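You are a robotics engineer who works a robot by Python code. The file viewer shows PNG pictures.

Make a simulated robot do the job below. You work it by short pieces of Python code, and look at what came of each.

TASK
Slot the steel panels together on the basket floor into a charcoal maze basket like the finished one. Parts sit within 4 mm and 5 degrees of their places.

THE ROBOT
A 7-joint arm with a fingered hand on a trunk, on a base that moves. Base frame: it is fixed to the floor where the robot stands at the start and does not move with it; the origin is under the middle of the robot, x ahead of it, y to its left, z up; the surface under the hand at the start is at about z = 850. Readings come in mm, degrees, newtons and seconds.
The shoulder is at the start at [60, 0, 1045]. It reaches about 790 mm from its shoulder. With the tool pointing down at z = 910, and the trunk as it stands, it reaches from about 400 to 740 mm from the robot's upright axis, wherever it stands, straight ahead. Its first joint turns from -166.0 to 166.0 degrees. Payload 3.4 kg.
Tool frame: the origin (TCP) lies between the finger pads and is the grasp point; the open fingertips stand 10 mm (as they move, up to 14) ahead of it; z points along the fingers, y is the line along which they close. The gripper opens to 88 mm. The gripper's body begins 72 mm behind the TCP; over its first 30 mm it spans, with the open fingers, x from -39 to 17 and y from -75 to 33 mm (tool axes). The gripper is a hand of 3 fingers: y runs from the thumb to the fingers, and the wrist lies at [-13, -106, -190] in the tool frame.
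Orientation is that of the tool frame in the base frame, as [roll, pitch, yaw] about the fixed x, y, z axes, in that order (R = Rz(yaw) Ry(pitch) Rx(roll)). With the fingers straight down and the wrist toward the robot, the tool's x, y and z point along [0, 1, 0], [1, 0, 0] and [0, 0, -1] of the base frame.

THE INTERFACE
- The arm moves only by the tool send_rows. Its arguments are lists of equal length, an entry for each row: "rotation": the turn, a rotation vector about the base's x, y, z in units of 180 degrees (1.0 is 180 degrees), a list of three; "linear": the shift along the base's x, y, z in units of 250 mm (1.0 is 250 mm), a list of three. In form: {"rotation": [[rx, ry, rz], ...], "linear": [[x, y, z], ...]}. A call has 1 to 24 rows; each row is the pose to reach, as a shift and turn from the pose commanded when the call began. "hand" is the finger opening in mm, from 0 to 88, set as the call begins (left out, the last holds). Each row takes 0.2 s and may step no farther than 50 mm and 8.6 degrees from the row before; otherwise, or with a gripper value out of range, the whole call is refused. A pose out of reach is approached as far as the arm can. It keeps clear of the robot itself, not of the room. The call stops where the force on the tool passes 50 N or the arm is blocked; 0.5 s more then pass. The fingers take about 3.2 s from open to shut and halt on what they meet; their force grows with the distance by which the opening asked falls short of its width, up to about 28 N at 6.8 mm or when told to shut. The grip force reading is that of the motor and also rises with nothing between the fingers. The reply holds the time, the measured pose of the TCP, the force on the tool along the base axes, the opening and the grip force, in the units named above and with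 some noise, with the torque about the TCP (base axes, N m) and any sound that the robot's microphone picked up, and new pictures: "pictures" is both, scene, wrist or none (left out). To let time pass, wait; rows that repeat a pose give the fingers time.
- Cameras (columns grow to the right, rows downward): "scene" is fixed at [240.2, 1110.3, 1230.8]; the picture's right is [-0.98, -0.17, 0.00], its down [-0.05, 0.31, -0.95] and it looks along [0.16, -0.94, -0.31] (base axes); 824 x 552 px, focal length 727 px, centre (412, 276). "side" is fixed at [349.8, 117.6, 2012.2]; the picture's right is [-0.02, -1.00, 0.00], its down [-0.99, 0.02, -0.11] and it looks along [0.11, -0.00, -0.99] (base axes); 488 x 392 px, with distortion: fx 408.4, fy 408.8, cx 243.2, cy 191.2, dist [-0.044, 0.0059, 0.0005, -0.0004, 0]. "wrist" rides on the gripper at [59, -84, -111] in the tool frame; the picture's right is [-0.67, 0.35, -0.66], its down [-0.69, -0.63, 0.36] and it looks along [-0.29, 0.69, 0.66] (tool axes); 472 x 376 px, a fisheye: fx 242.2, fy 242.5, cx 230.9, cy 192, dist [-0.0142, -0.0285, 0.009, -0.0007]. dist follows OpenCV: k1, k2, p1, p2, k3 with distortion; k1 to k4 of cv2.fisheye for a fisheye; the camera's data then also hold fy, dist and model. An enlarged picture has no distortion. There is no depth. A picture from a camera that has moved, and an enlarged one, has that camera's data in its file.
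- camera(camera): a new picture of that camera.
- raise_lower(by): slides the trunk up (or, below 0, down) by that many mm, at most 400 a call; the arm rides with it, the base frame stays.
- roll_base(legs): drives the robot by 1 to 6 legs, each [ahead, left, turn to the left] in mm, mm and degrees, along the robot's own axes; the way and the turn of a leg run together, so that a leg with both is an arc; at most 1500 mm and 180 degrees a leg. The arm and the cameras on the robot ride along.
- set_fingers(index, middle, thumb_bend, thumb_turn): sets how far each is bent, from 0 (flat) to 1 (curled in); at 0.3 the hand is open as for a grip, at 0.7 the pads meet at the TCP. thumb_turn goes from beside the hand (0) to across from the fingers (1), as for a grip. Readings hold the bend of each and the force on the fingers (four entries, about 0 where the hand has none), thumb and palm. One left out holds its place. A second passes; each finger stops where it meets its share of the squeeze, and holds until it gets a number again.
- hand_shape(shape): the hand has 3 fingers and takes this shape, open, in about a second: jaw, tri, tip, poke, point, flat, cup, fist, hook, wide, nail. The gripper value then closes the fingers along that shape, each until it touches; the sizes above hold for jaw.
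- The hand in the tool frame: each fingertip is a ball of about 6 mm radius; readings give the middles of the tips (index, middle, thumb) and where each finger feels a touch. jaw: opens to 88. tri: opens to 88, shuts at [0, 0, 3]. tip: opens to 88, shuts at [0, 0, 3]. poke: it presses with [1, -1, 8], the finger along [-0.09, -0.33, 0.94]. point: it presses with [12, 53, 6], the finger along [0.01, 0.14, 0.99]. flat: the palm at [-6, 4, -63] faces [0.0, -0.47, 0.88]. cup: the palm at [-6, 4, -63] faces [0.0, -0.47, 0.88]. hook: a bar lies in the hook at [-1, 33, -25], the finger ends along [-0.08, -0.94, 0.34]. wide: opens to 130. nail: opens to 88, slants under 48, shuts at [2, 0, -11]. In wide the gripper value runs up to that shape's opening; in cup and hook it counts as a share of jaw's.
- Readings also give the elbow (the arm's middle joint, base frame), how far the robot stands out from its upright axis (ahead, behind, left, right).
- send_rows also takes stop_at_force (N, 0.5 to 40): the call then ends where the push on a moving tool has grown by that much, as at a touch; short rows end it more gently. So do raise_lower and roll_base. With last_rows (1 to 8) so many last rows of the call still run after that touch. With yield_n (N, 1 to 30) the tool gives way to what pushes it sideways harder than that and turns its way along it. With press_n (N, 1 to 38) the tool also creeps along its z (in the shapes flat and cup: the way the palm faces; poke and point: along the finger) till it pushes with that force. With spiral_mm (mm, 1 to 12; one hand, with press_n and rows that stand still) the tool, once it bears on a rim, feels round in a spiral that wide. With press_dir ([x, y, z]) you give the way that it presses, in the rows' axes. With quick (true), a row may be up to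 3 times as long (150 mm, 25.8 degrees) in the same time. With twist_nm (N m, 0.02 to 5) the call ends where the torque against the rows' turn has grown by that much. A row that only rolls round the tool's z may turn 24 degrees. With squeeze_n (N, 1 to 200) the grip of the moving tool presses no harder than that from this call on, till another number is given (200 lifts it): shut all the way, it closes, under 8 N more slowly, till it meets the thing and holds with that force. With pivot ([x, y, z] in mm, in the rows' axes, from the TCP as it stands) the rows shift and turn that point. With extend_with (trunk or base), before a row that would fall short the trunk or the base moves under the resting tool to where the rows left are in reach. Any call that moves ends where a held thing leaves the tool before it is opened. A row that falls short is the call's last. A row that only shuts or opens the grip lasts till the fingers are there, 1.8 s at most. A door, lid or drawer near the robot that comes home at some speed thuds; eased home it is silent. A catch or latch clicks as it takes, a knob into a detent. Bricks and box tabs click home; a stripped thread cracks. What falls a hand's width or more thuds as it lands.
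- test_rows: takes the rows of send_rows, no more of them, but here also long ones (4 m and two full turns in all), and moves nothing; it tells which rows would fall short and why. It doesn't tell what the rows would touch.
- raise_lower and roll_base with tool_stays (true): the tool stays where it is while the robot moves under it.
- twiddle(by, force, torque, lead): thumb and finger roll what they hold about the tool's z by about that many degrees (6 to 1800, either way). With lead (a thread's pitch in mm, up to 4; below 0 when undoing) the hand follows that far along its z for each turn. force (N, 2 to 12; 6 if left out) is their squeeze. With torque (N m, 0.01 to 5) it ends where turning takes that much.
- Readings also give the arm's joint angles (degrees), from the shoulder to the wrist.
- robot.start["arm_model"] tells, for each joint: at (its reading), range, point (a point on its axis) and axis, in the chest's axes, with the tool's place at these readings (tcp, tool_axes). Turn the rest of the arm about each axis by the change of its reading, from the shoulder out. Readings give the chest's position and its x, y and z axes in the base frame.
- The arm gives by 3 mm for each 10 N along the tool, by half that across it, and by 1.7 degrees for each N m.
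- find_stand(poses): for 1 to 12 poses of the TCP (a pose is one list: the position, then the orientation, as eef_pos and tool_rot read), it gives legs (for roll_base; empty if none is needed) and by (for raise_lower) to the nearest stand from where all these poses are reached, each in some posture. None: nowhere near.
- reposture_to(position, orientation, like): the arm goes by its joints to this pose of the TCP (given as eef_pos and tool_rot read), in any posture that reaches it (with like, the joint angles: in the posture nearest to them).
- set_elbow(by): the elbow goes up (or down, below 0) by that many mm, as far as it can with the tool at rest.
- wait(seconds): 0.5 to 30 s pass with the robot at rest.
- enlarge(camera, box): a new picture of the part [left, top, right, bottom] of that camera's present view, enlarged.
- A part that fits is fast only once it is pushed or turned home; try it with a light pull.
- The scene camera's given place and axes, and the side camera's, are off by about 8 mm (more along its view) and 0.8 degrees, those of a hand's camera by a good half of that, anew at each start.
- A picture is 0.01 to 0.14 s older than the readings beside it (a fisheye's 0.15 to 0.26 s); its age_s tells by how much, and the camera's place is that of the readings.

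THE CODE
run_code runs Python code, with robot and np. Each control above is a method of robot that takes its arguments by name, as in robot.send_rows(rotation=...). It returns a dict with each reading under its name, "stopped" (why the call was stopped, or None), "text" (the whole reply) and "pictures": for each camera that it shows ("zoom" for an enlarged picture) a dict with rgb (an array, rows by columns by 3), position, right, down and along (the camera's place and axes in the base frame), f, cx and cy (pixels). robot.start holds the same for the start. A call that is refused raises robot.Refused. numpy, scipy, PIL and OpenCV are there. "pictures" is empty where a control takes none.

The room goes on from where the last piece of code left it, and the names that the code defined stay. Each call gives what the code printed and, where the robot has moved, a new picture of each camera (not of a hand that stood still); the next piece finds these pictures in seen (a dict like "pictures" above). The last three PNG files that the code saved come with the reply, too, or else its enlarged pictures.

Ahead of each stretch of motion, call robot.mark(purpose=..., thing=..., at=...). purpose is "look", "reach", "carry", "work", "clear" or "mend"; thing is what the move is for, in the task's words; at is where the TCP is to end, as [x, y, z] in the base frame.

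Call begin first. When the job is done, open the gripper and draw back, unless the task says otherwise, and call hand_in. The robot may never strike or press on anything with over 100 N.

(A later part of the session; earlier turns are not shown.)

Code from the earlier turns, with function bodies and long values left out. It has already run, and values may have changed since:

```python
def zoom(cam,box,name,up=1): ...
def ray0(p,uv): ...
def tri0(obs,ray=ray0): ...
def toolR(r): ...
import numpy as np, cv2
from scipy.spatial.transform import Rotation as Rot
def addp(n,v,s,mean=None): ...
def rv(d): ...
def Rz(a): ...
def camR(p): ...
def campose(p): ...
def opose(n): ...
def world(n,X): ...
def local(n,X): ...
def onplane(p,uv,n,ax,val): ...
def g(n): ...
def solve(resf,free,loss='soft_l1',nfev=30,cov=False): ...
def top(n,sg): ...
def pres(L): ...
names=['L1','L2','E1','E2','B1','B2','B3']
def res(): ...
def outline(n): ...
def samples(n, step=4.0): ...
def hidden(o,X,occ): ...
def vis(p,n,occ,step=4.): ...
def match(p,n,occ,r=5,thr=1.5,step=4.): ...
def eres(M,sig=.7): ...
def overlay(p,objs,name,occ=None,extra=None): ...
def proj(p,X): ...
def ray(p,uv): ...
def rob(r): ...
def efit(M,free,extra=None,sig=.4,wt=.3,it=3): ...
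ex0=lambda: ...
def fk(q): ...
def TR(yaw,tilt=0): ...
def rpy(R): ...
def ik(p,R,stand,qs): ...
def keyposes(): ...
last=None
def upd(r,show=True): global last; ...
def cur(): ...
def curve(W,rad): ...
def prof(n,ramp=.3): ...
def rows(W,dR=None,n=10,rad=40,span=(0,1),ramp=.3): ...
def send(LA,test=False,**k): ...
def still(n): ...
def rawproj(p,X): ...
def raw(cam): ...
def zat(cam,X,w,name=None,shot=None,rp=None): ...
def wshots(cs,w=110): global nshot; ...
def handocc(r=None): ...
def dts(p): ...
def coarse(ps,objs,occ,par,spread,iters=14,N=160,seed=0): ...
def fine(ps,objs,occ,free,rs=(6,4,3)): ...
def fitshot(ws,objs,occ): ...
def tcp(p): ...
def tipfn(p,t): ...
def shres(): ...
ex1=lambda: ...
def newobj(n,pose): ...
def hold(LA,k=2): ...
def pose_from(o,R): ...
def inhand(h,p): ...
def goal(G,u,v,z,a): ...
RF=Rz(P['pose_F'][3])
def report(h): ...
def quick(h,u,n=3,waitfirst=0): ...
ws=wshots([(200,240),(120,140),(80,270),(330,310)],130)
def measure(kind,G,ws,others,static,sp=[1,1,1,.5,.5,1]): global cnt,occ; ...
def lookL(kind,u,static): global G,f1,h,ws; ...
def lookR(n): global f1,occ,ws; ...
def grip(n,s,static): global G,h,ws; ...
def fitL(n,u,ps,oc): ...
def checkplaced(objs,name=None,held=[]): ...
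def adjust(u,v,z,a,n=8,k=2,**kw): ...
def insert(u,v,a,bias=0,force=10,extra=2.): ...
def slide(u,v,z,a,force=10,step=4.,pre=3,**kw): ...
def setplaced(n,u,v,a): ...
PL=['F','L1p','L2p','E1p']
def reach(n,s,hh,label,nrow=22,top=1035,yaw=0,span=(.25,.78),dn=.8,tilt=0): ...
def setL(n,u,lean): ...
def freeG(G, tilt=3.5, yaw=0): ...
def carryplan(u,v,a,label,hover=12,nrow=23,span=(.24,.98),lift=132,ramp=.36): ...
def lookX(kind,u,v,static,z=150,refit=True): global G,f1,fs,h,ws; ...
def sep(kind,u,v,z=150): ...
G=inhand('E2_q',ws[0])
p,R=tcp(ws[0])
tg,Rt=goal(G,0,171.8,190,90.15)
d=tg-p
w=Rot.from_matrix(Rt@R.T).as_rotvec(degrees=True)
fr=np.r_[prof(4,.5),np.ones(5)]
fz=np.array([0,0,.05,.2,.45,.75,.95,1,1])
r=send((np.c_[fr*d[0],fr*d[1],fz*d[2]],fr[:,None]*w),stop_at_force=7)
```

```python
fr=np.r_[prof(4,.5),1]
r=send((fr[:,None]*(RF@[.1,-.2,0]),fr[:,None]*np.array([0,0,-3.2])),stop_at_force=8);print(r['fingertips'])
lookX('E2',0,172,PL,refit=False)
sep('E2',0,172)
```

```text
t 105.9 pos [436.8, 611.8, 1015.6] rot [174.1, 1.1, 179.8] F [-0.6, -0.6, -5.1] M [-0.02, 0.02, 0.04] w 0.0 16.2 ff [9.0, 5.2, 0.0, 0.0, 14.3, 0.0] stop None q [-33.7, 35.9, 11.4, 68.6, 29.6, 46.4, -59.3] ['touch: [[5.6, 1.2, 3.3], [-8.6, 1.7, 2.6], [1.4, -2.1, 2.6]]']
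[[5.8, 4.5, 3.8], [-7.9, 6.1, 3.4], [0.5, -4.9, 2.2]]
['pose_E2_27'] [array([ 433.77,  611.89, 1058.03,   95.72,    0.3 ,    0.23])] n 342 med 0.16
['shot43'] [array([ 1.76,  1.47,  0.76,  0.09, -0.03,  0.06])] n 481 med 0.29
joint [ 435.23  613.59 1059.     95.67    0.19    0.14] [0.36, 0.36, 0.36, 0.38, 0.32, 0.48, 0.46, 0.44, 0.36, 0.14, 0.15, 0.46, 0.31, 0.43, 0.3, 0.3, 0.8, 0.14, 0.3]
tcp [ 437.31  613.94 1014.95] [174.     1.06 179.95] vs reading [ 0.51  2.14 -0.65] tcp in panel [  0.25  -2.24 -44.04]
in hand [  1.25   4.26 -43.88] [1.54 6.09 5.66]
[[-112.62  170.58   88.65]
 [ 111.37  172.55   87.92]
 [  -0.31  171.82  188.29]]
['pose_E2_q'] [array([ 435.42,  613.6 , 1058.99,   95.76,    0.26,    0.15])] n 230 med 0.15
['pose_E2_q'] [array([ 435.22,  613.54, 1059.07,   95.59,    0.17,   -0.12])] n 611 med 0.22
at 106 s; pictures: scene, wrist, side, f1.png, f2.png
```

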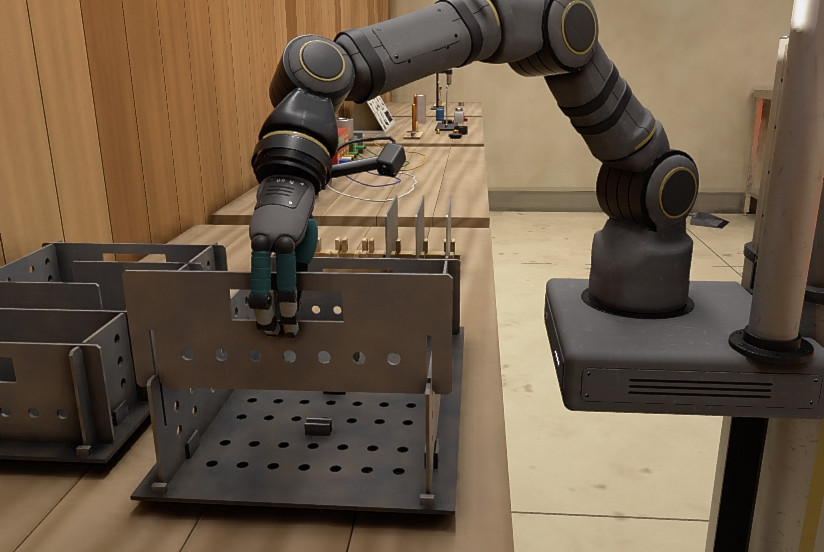

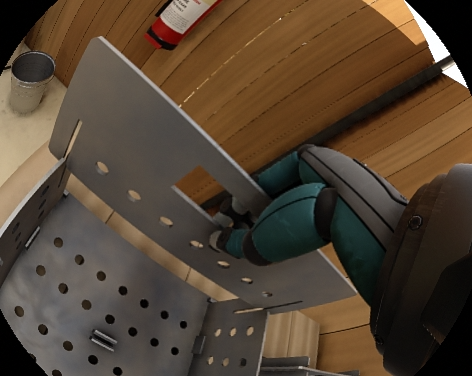

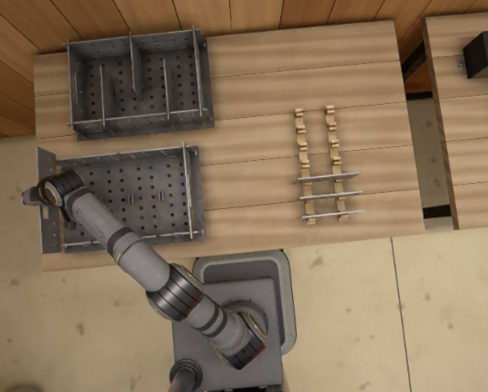

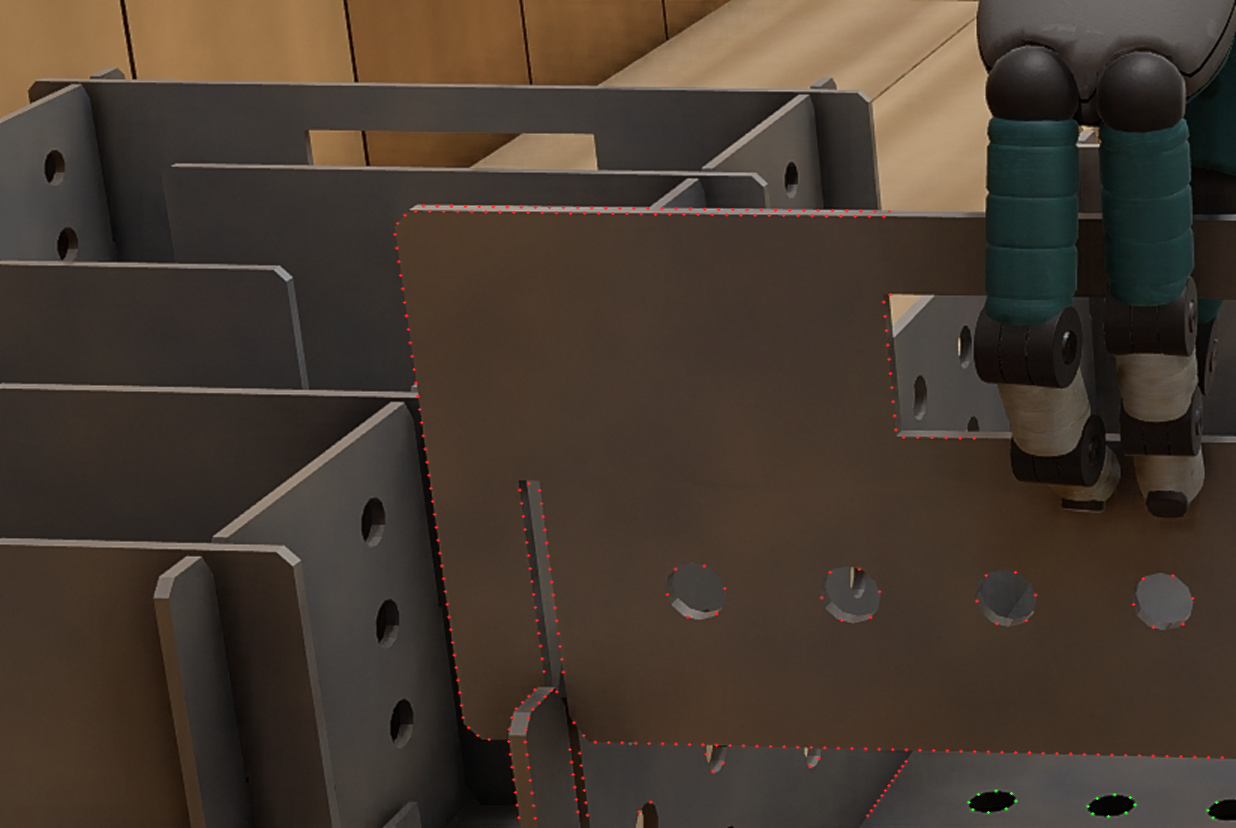

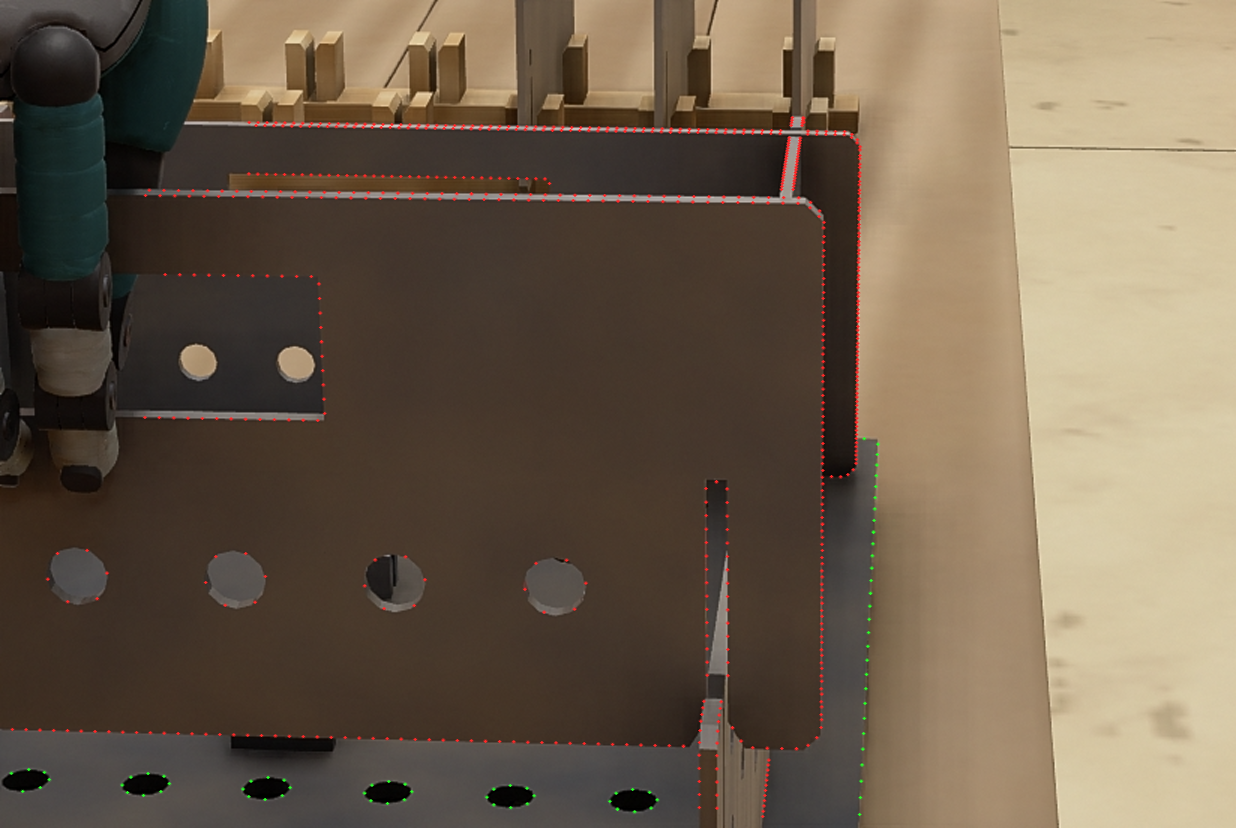

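```python
p,R=tcp(ws[0]);tg,Rt=goal(G,-.1,171.8,138,90.15)
d=tg-p;print(d)
n=13;fz=np.r_[prof(n,.2),1];fr=np.r_[prof(4,.5),np.ones(n-3)]
r=send((np.c_[fr*d[0],fr*d[1],fz*d[2]],fr[:,None]*np.array([0,0,2.0])),stop_at_force=8);print(r['fingertips'])
lookX('E2',0,172,PL,z=90,refit=False)
sep('E2',0,172,90)
```

```text
[  0.34   0.11 -50.28]
t 108.9 pos [436.5, 612.2, 964.4] rot [174.0, 1.0, -178.0] F [0.7, -0.1, -4.4] M [-0.02, 0.01, -0.03] w 0.0 16.4 ff [9.2, 5.3, 0.0, 0.0, 15.4, 0.1] stop None q [-31.4, 39.8, 14.3, 72.3, 31.8, 41.2, -66.5] ['touch: [[5.7, 0.5, 3.6], [-9.0, 2.6, 3.1], [1.0, -2.5, 3.5]]']
[[5.8, 4.5, 3.8], [-7.9, 6.1, 3.4], [1.4, -5.2, 2.1]]
['pose_E2_28'] [array([ 434.25,  610.58, 1008.09,   95.31,   -0.33,   -0.51])] n 256 med 0.11
['shot45'] [array([1.05, 2.81, 1.55, 0.03, 0.05, 0.03])] n 382 med 0.39
joint [ 435.    613.59 1009.21   95.29   -0.28   -0.54] [0.51, 0.26, 0.32, 0.25, 0.42, 1.41, 0.73, 0.7, 0.48, 0.45, 0.79, 0.22, 0.62, 0.42, 0.32, 0.91, 0.71]
tcp [437.8  614.56 965.6 ] [ 174.      1.22 -177.98] vs reading [1.3  2.36 1.2 ] tcp in panel [  0.29  -2.67 -43.63]
in hand [  1.91   3.7  -43.52] [1.13 5.42 3.22]
[[-112.05  172.52   37.95]
 [ 111.95  172.99   39.05]
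 [  -0.54  171.83  138.5 ]]
['pose_E2_q'] [array([ 434.99,  613.54, 1009.4 ,   95.3 ,   -0.37,   -0.5 ])] n 166 med 0.13
['pose_E2_q'] [array([ 435.14,  613.72, 1008.85,   95.32,   -0.03,   -0.28])] n 536 med 0.22
at 109 s; pictures: scene, wrist, side, f1.png, f2.png
```

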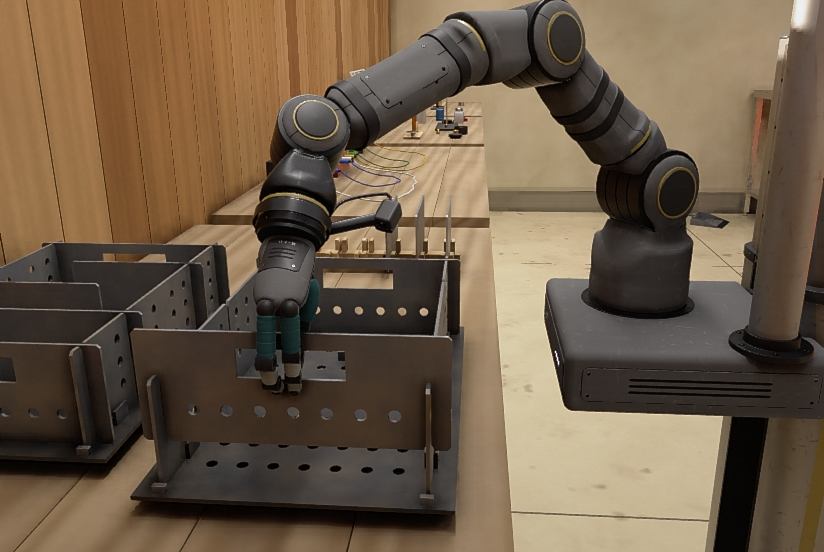

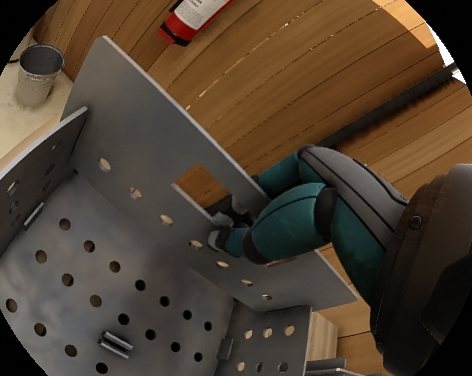

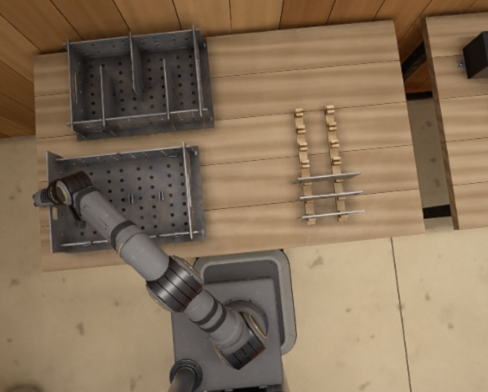

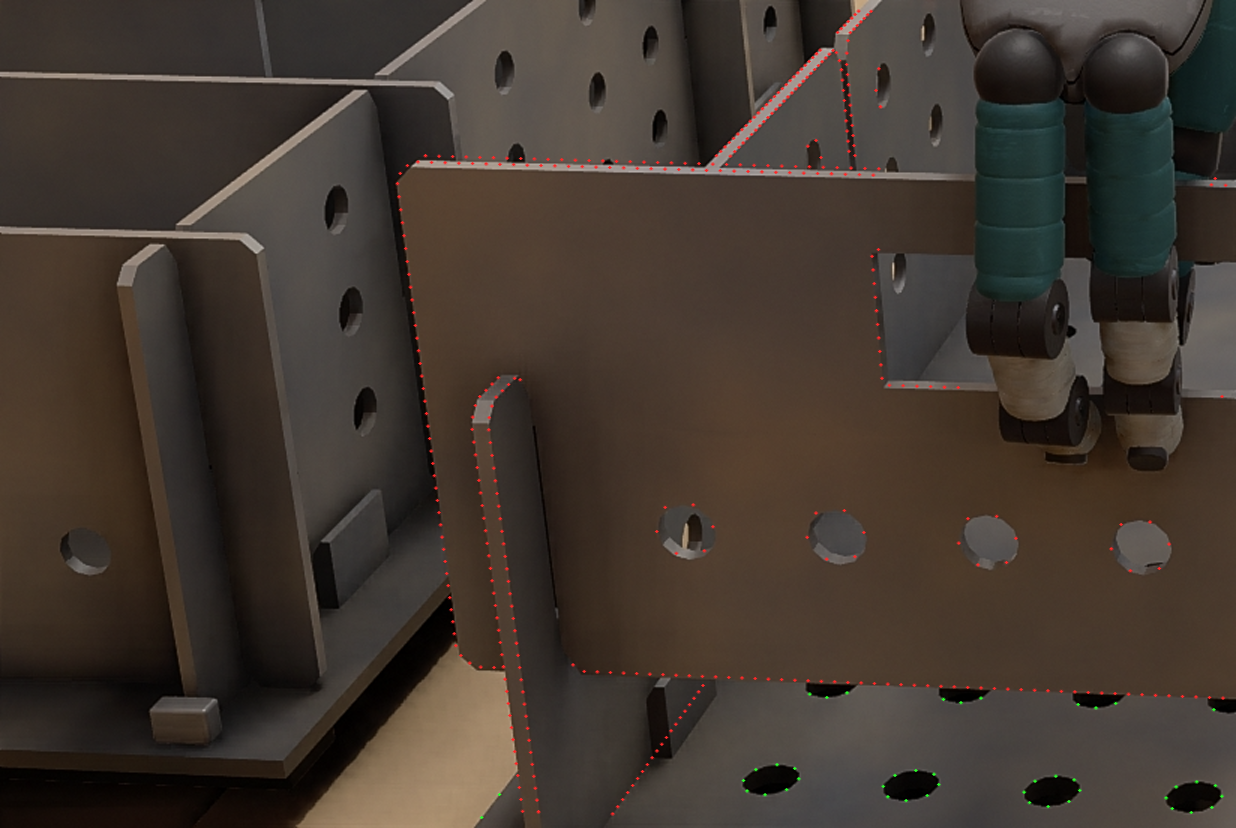

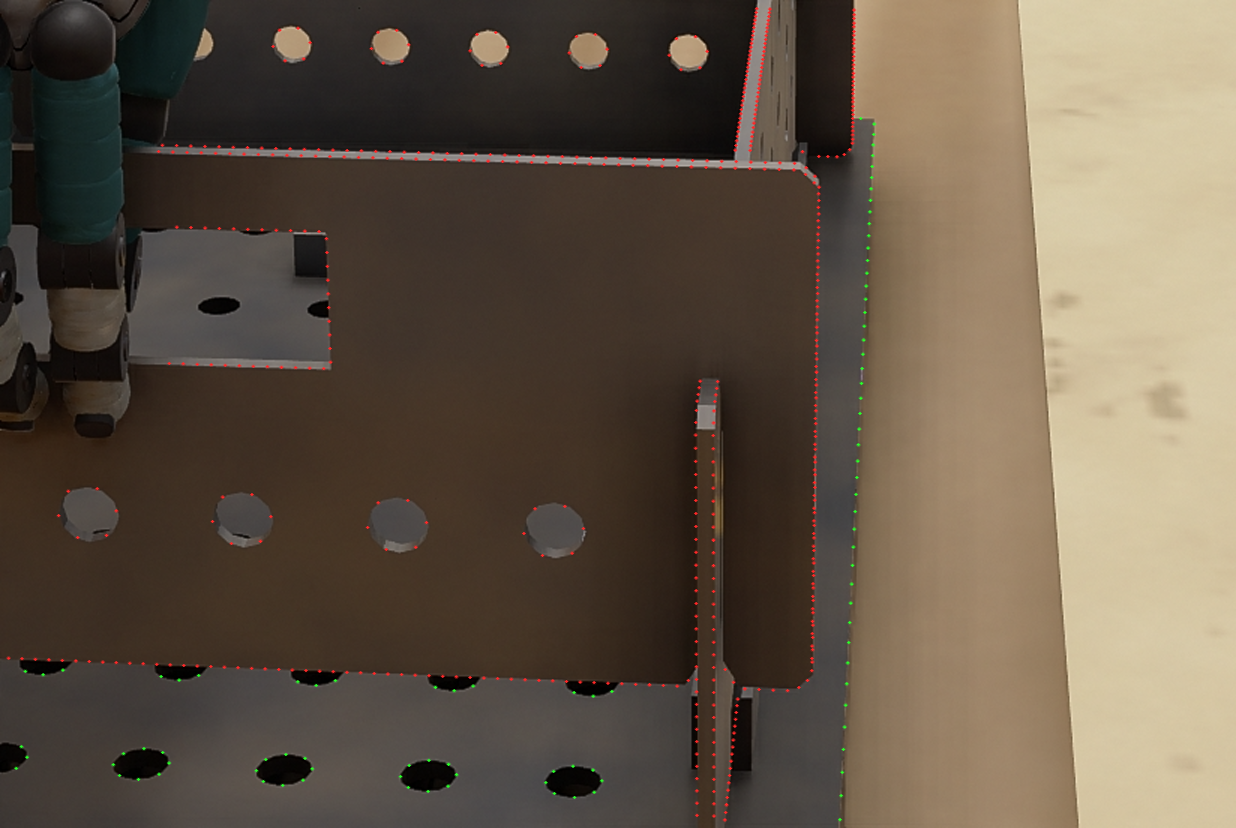

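```python
fz=np.r_[prof(11,.22),1]
r=send((np.c_[0*fz,0*fz,-40.5*fz],np.zeros((12,3))),stop_at_force=10);print(r['fingertips'])
setplaced('E2p',0,171.8,90.1)
ps=checkplaced(['L1p','L2p','E1p','E2p'],'f1.png')
```

```text
t 111.7 pos [436.8, 611.4, 925.8] rot [174.0, 1.1, -177.9] F [1.6, 1.1, -2.2] M [-0.02, 0.01, 0.05] w 0.0 15.9 ff [8.8, 7.3, 0.0, 0.0, 14.6, 0.0] stop None q [-29.7, 42.8, 16.4, 75.3, 33.2, 36.5, -71.0] ['touch: [[2.8, 1.3, 2.8], [-8.2, 3.1, 3.2], [1.1, -0.4, 2.0]]']
[[3.1, 5.2, 2.6], [-7.9, 6.1, 3.4], [1.4, -5.2, 2.1]]
['pose_F'] [array([451.04, 442.63, 870.67,   5.16,  -0.  ,  -0.  ])] n 703 med 0.48
floor shift [ 0.02  0.09 -0.02 -0.01 -0.01 -0.  ]
['pose_L1p'] [array([562.49, 452.77, 970.67,   5.29,   0.01,  -0.02])] n 904 med 0.25
L1p (np.float64(748.2001232245166), np.float64(0.0)) [[111.6, 172.2, 100.0], [112.3, -171.8, 100.0], [111.6, 172.2, -0.0], [112.3, -171.8, -0.0]]
['pose_L2p'] [array([339.57, 432.38, 970.69,   5.28,   0.  ,   0.01])] n 493 med 0.32
L2p (np.float64(336.13154508348816), np.float64(0.0)) [[-112.2, 171.9, 100.0], [-111.6, -172.1, 100.0], [-112.3, 171.9, -0.0], [-111.6, -172.1, 0.0]]
['pose_E1p'] [array([467.16, 271.39, 970.67,  95.24,  -0.01,  -0.05])] n 623 med 0.31
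E1p [[-129.3, -172.0, 100.0], [130.7, -171.7, 100.0], [-129.3, -172.0, -0.0], [130.7, -171.7, 0.0]]
['pose_E2p'] [array([434.91, 613.14, 970.67,  95.31,  -0.  ,   0.03])] n 499 med 0.26
E2p [[-130.7, 171.1, 99.9], [129.3, 171.7, 100.0], [-130.7, 171.0, -0.1], [129.3, 171.6, -0.0]]
at 112 s; pictures: scene, wrist, side, f1.png
```

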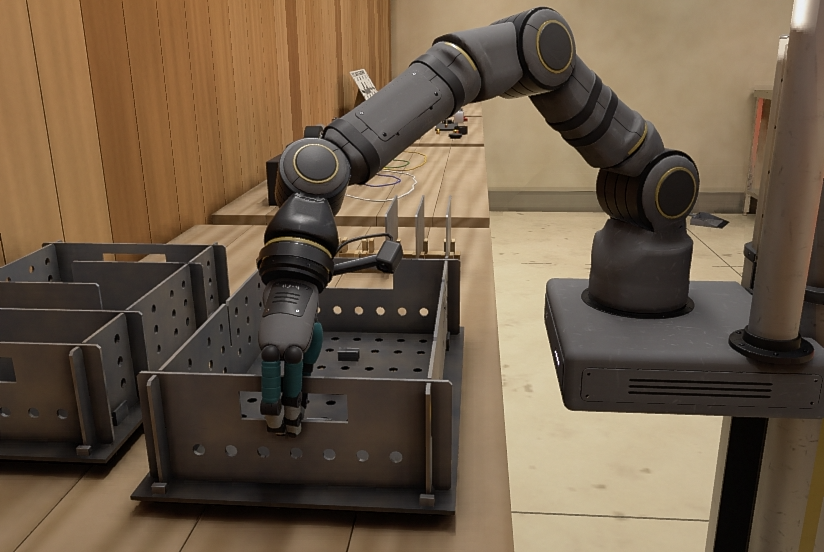

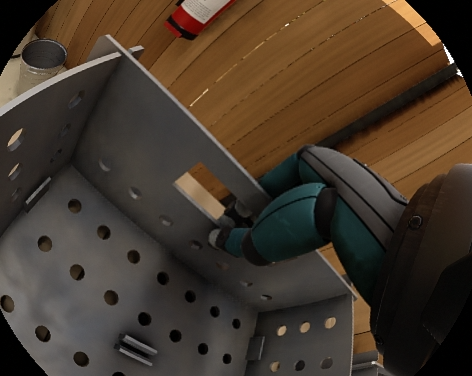

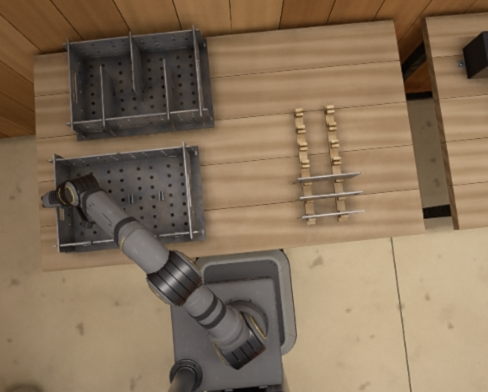

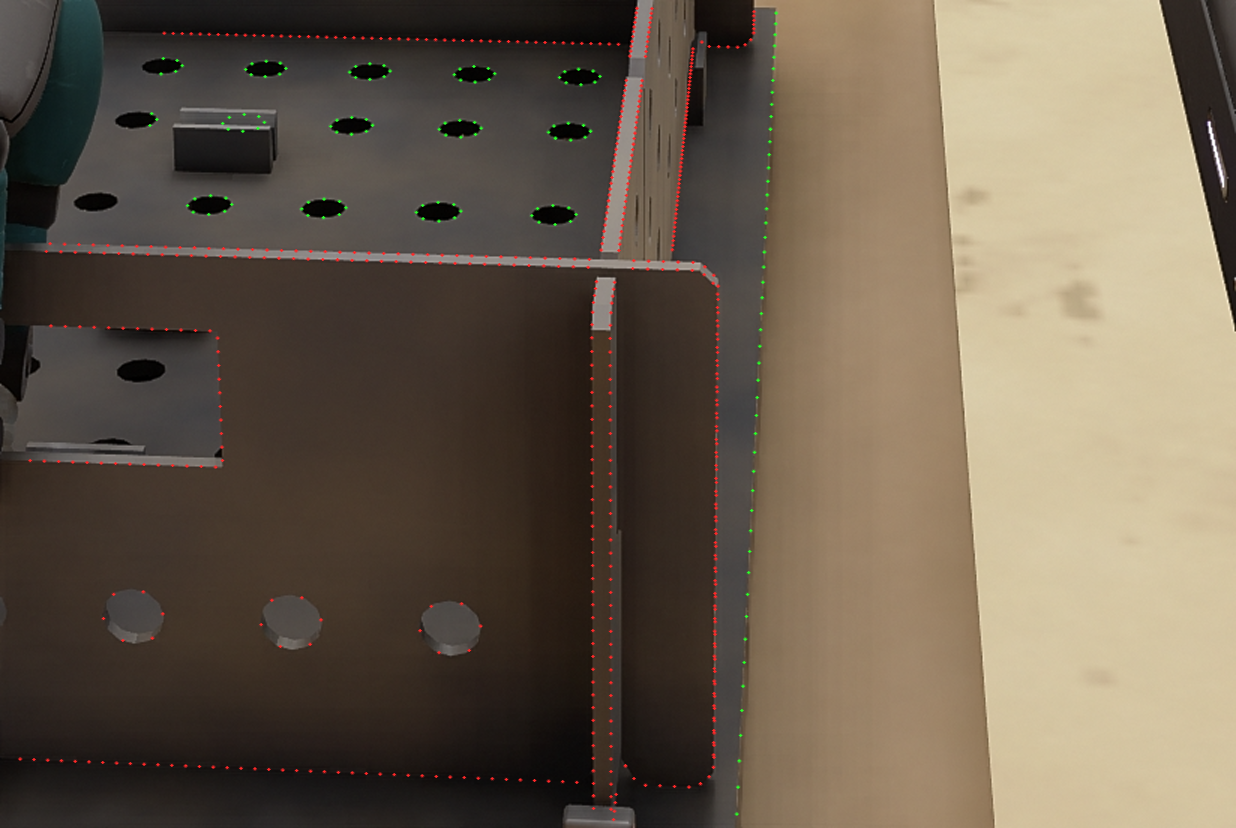

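```python
PL=['F','L1p','L2p','E1p','E2p']
robot.mark(purpose='clear',thing='second end panel',at=(cur()[0]+[0,0,80]).tolist())
r=send(still(1),hand=22,squeeze_n=22)
tg,LA=reach('B1',-1.8,-23,'first baffle',24,1030,span=(.17,.85))
t=send(LA,test=True)['text'];print(t);assert t.startswith('every') and r['gripper_width']>18
r=send(LA)
lookR('B1')
```

```text
t 113.1 pos [434.8, 611.7, 925.9] rot [174.0, 1.1, -178.0] F [0.9, -0.3, -0.3] M [-0.02, 0.03, -0.03] w 20.5 0.0 ff [0.0, 0.1, 0.0, 0.1, 0.0, 0.0] stop None q [-29.7, 42.8, 16.4, 75.5, 33.3, 36.2, -71.0] []
[[  -1.   -1.   -1.   -1.   -1.   -1.   -1.   -1.   -1.   -1.   -0.   -0.   -0.   -0.   -0.   -0.   -0.    0.    0.    0.    0.    0.    0.    0.]
 [ 170.  170.  170.  167.  136.   94.   49.    3.  -42.  -88. -134. -180. -226. -271. -317. -363. -409. -454. -496. -531. -545. -545. -545. -545.]
 [  60.   75.   99.  130.  151.  158.  159.  159.  159.  159.  159.  159.  159.  159.  159.  159.  159.  159.  154.  139.  112.   88.   73.   68.]
 [  -0.   -0.   -0.   -0.   -1.   -4.   -9.  -16.  -23.  -30.  -36.  -43.  -50.  -57.  -64.  -71.  -77.  -82.  -86.  -87.  -87.  -87.  -87.  -87.]] 45.80272570628541 6.9339058620339795
every row is in reach
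fingertips at the last pose, as now bent (base frame): [[519.0, -94.0, 934.0], [520.0, -107.0, 934.0], [486.0, -102.0, 936.0]]
t 119.0 pos [502.4, -98.1, 939.4] rot [179.7, -0.1, 95.4] F [0.5, -0.6, -0.9] M [0.02, 0.01, 0.0] w 21.1 0.1 ff [0.0, 0.0, 0.0, 0.1, 0.1, 0.0] stop None q [29.8, 19.4, -19.0, 106.9, 55.2, 40.5, -85.7] []
['shot47'] [array([-1.02, -0.13,  0.19, -0.  , -0.01,  0.05])] n 590 med 0.3
[502.48 -99.23 939.07] [179.69   0.05  95.45] tcp in panel [[  2.94  -1.52 -22.65]]
at 119 s; pictures: scene, wrist, side, f1.png
```

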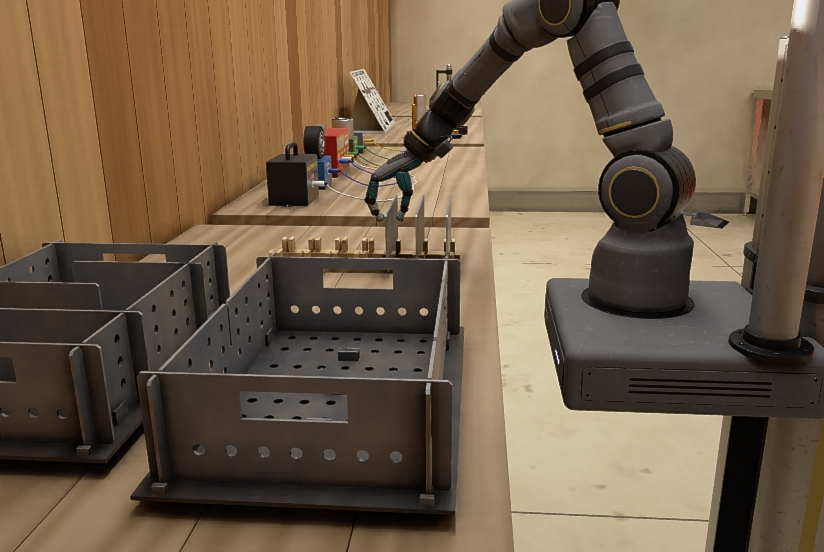

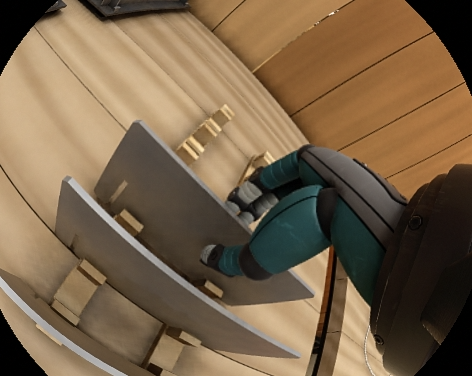

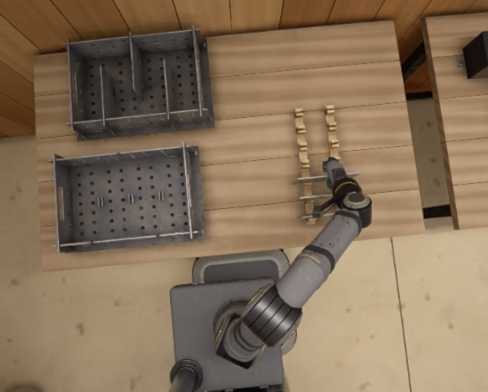

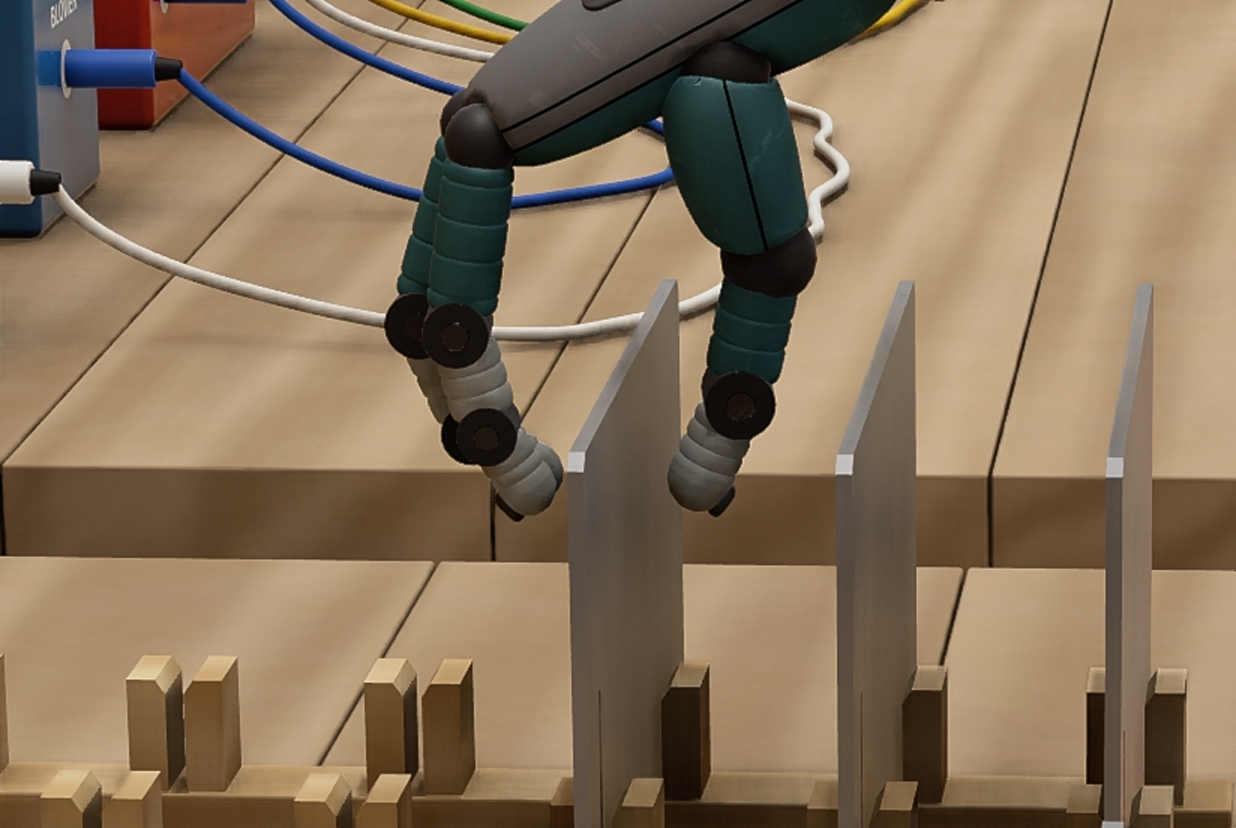

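```python
grip('B1',-1.0,names[5:])
assert last['grasp_force']>18 and last['finger forces'][4]>15
G=freeG(G,2.5)
LA=carryplan(-45,86,90,'first baffle',hover=10,nrow=24,span=(.25,1),ramp=.36,lift=128)
r=send(LA);upd(robot.wait(seconds=.6));print(last['fingertips'])
lookX('B1',-45,86,PL,refit=False)
```

```text
t 120.6 pos [499.9, -98.5, 936.4] rot [179.7, -0.1, 95.5] F [1.1, 0.7, -0.4] M [0.0, -0.02, -0.03] w 0.1 22.1 ff [13.1, 8.2, 0.0, 0.0, 20.8, 0.1] stop None q [30.0, 19.2, -18.9, 107.6, 55.6, 40.3, -86.5] ['touch: [[6.2, -0.3, 3.2], [-11.6, 0.0, 2.5], [-0.6, -2.9, 1.3]]']
[[5.9, 2.7, 3.9], [-11.8, 2.6, 2.6], [0.1, -6.5, 1.5]]
['pose_B1_29'] [array([497.22, -98.94, 961.17,   5.34,   0.03,  -0.96])] n 145 med 0.22
['shot48'] [array([ 0.64,  0.71,  0.67, -0.  ,  0.03, -0.04])] n 396 med 0.27
joint [497.65 -98.31 961.9    5.3    0.02  -1.04] [0.25, 0.31, 0.21, 0.1, 0.54, 0.38, 0.21, 0.29, 0.26, 0.15]
tcp [500.1  -97.93 936.96] [179.73   0.05  95.49] vs reading [0.2  0.57 0.56] tcp in panel [  2.03   0.14 -24.98]
in hand [ -0.17  -2.36 -24.95] [ 0.07 -0.77 -0.2 ]
[[  -0.63 -475.8    -8.66]
 [  -0.39 -587.8    -8.68]
 [  -2.31 -542.83   91.31]]
[[   0.    0.    0.    0.    0.   -0.   -3.   -6.   -9.  -12.  -15.  -18.  -21.  -24.  -27.  -30.  -33.  -36.  -39.  -41.  -43.  -44.  -45.  -45.]
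 [-543. -543. -543. -543. -543. -534. -497. -456. -413. -371. -329. -286. -244. -202. -159. -117.  -75.  -36.   -1.   30.   55.   73.   84.   87.]
 [  70.   82.  100.  126.  156.  189.  200.  200.  200.  200.  200.  200.  200.  200.  200.  200.  200.  200.  200.  199.  195.  191.  187.  185.]
 [   0.    0.    0.    0.    0.    0.    1.    3.    7.   12.   18.   25.   31.   38.   45.   52.   58.   65.   72.   78.   83.   86.   89.   90.]] 42.44411800006562 6.739003829631555
every row is in reach
fingertips at the last pose, as now bent (base frame): [[392.0, 526.0, 1054.0], [410.0, 528.0, 1054.0], [399.0, 517.0, 1054.0]]
t 126.7 pos [398.2, 523.8, 1056.7] rot [177.7, -0.2, -175.0] F [-0.4, 0.2, -4.1] M [0.01, -0.01, -0.01] w 0.1 22.5 ff [12.3, 9.0, 0.0, 0.1, 21.4, 0.1] stop None q [-20.9, 17.5, 18.6, 87.2, 31.0, 54.5, -65.8] ['touch: [[4.6, 0.3, 2.2], [-7.1, -1.0, 3.4], [-0.1, -4.7, 2.2]]']
t 127.3 pos [398.2, 523.8, 1056.6] rot [177.7, -0.2, -175.0] F [-0.1, 0.2, -3.8] M [0.04, 0.02, 0.01] w 0.1 21.8 ff [13.8, 7.0, 0.0, 0.0, 20.7, 0.0] stop None q [-20.9, 17.6, 18.6, 87.2, 31.0, 54.5, -65.8] ['touch: [[5.9, 0.2, 2.8], [-10.7, -0.4, 3.7], [-0.2, -3.8, 2.3]]']
[[5.2, 3.5, 3.0], [-9.9, 2.1, 3.0], [-0.2, -6.4, 1.5]]
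['pose_B1_30'] [array([ 399.68,  519.97, 1080.79,   93.46,    3.3 ,    1.41])] n 186 med 0.16
['shot49'] [array([ 0.64,  2.68, -0.73, -0.04,  0.02,  0.02])] n 558 med 0.26
joint [ 400.26  522.76 1079.99   93.49    3.42    1.49] [0.16, 0.28, 0.41, 0.15, 0.44, 1.44, 1.33, 0.53, 0.96, 0.49, 0.27, 0.22, 0.29, 0.36, 0.17]
tcp [ 398.36  524.37 1056.05] [ 177.72   -0.13 -174.93] vs reading [ 0.16  0.57 -0.55] tcp in panel [  2.35   0.36 -23.95]
in hand [ -1.69  -0.82 -24.  ] [ 3.28  3.71 -1.64]
[[-116.21   84.09  113.49]
 [  -4.46   80.73  106.82]
 [ -43.33   84.51  209.29]]
at 127 s; pictures: scene, wrist, side, f1.png, f2.png
```

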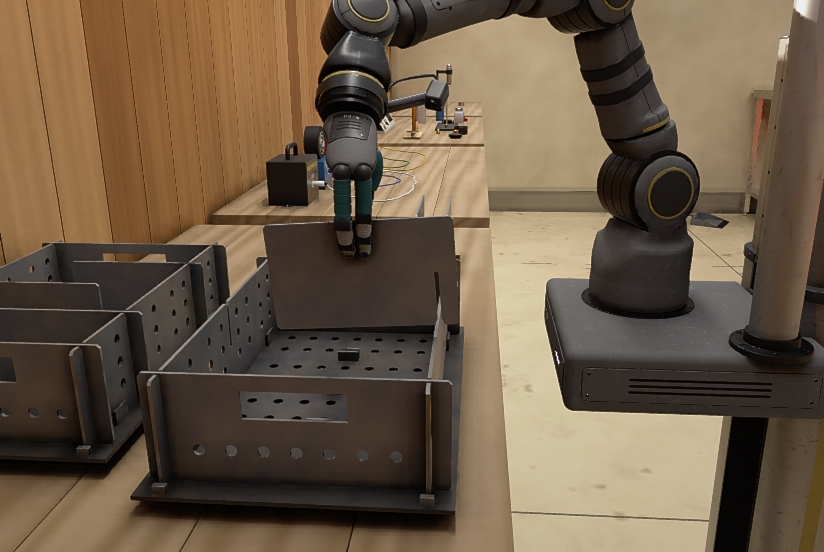

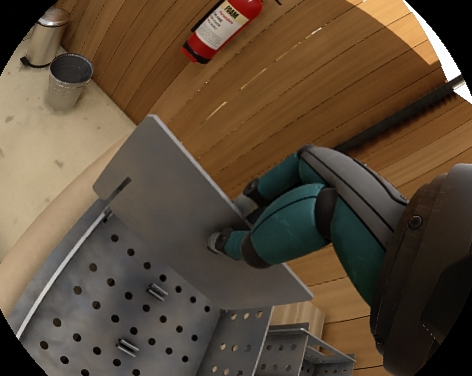

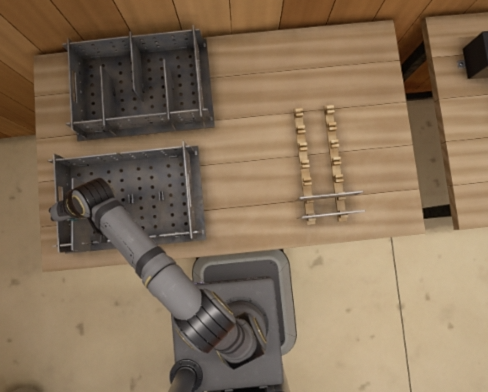

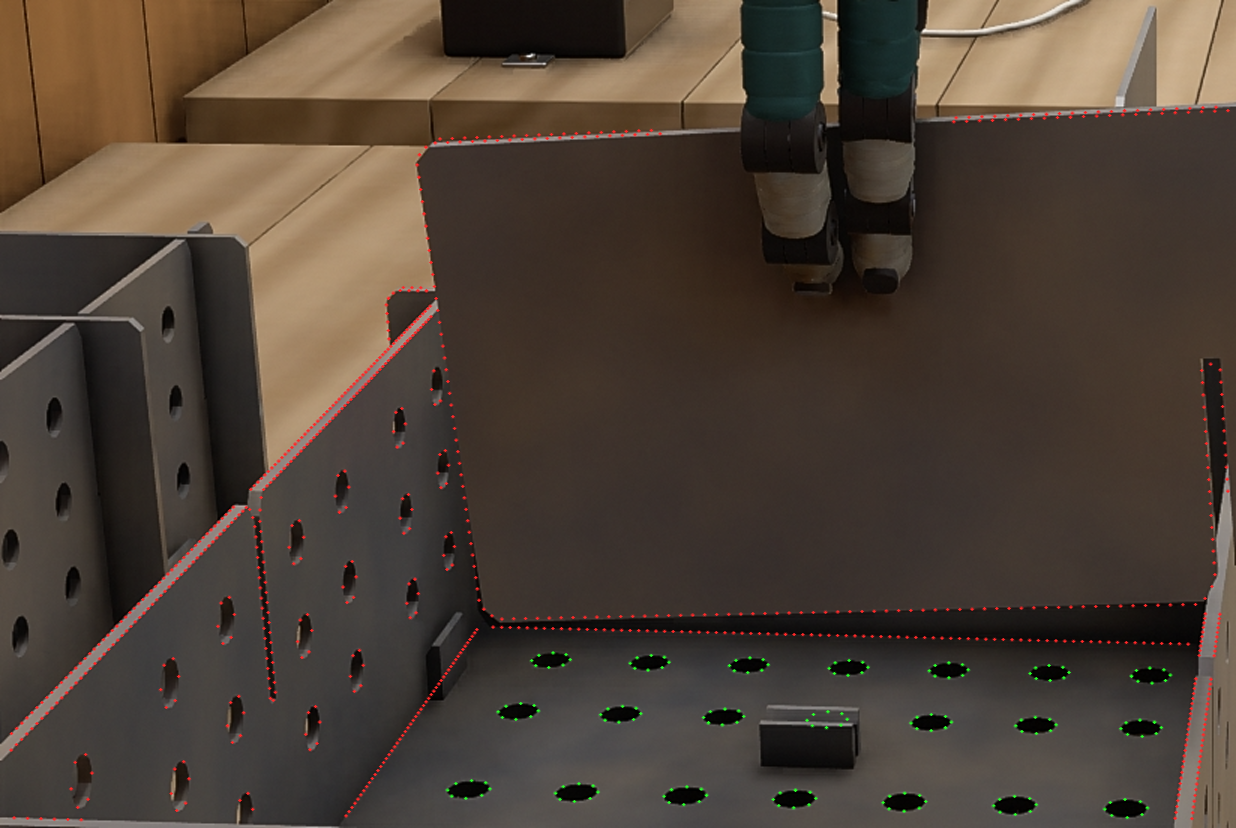

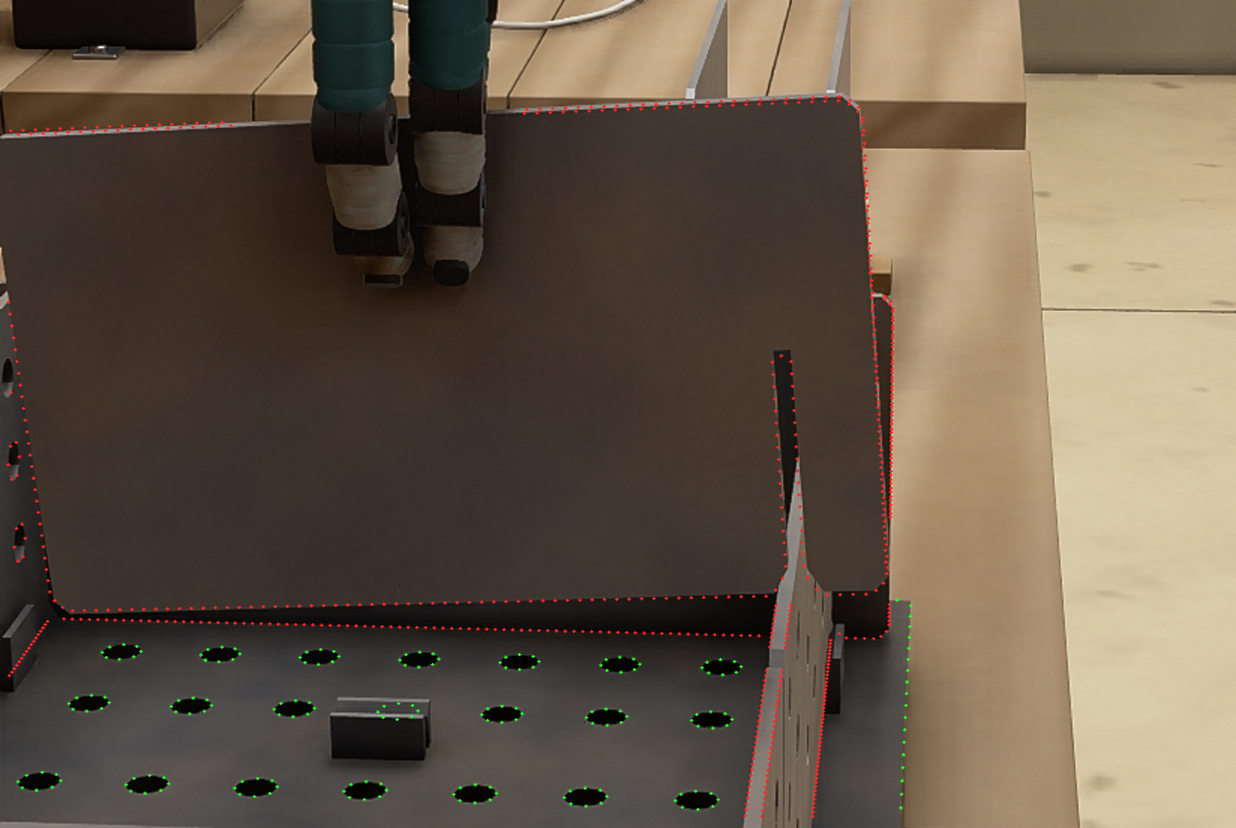

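```python
def start(u,v,a,z=190):
    p,R=tcp(ws[0]);tg,Rt=goal(G,u,v,z,a)
    d=tg-p;w=Rot.from_matrix(Rt@R.T).as_rotvec(degrees=True);print('move',d,w)
    fr=np.r_[prof(5,.5),np.ones(6)];fz=np.r_[.02,.07,.15,.25,.37,.52,.69,.85,.96,1,1]
    r=send((np.c_[fr*d[0],fr*d[1],fz*d[2]],fr[:,None]*w),stop_at_force=6);print(r['fingertips'])
start(-45,85.8,90)
lookX('B1',-45,86,PL,refit=False)
sep('B1',-45,86)
```

```text
move [ -0.46   1.83 -19.3 ] [ 1.74 -3.3   1.68]
t 130.0 pos [398.8, 525.2, 1036.5] rot [176.6, 3.2, -173.4] F [-0.4, 0.1, -4.3] M [-0.02, 0.06, 0.04] w 0.1 22.1 ff [13.3, 7.9, 0.0, 0.0, 21.4, 0.0] stop None q [-20.0, 17.1, 19.7, 91.8, 33.0, 49.0, -72.0] ['touch: [[4.8, -0.5, 3.4], [-9.8, -0.6, 3.2], [0.1, -4.0, 1.7]]']
[[5.2, 3.5, 3.0], [-10.9, 1.3, 2.6], [-0.2, -6.4, 1.5]]
['pose_B1_31'] [array([ 400.13,  522.15, 1061.31,   92.35,    0.96,   -0.18])] n 167 med 0.17
['shot50'] [array([0.66, 1.41, 0.24, 0.06, 0.14, 0.1 ])] n 520 med 0.27
joint [ 400.31  524.06 1060.91   92.54    1.11   -0.14] [0.21, 0.49, 0.37, 0.33, 1.23, 0.28, 0.33, 0.35, 0.36, 0.54, 0.47, 0.34, 0.29, 0.01, 0.39, 0.17]
tcp [ 398.97  526.18 1037.27] [ 176.58    3.26 -173.3 ] vs reading [0.17 0.98 0.77] tcp in panel [  2.12   0.78 -23.67]
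in hand [ -2.42  -0.85 -23.64] [ 4.24  3.35 -4.3 ]
[[-112.     89.19   91.53]
 [  -0.14   84.05   89.36]
 [ -43.16   85.8   190.21]]
['pose_B1_q'] [array([ 400.26,  523.62, 1061.3 ,   92.47,    1.02,   -0.29])] n 109 med 0.14
['pose_B1_q'] [array([ 400.29,  524.04, 1060.87,   92.63,    1.11,   -0.07])] n 397 med 0.29
at 130 s; pictures: scene, wrist, side, f1.png, f2.png
```

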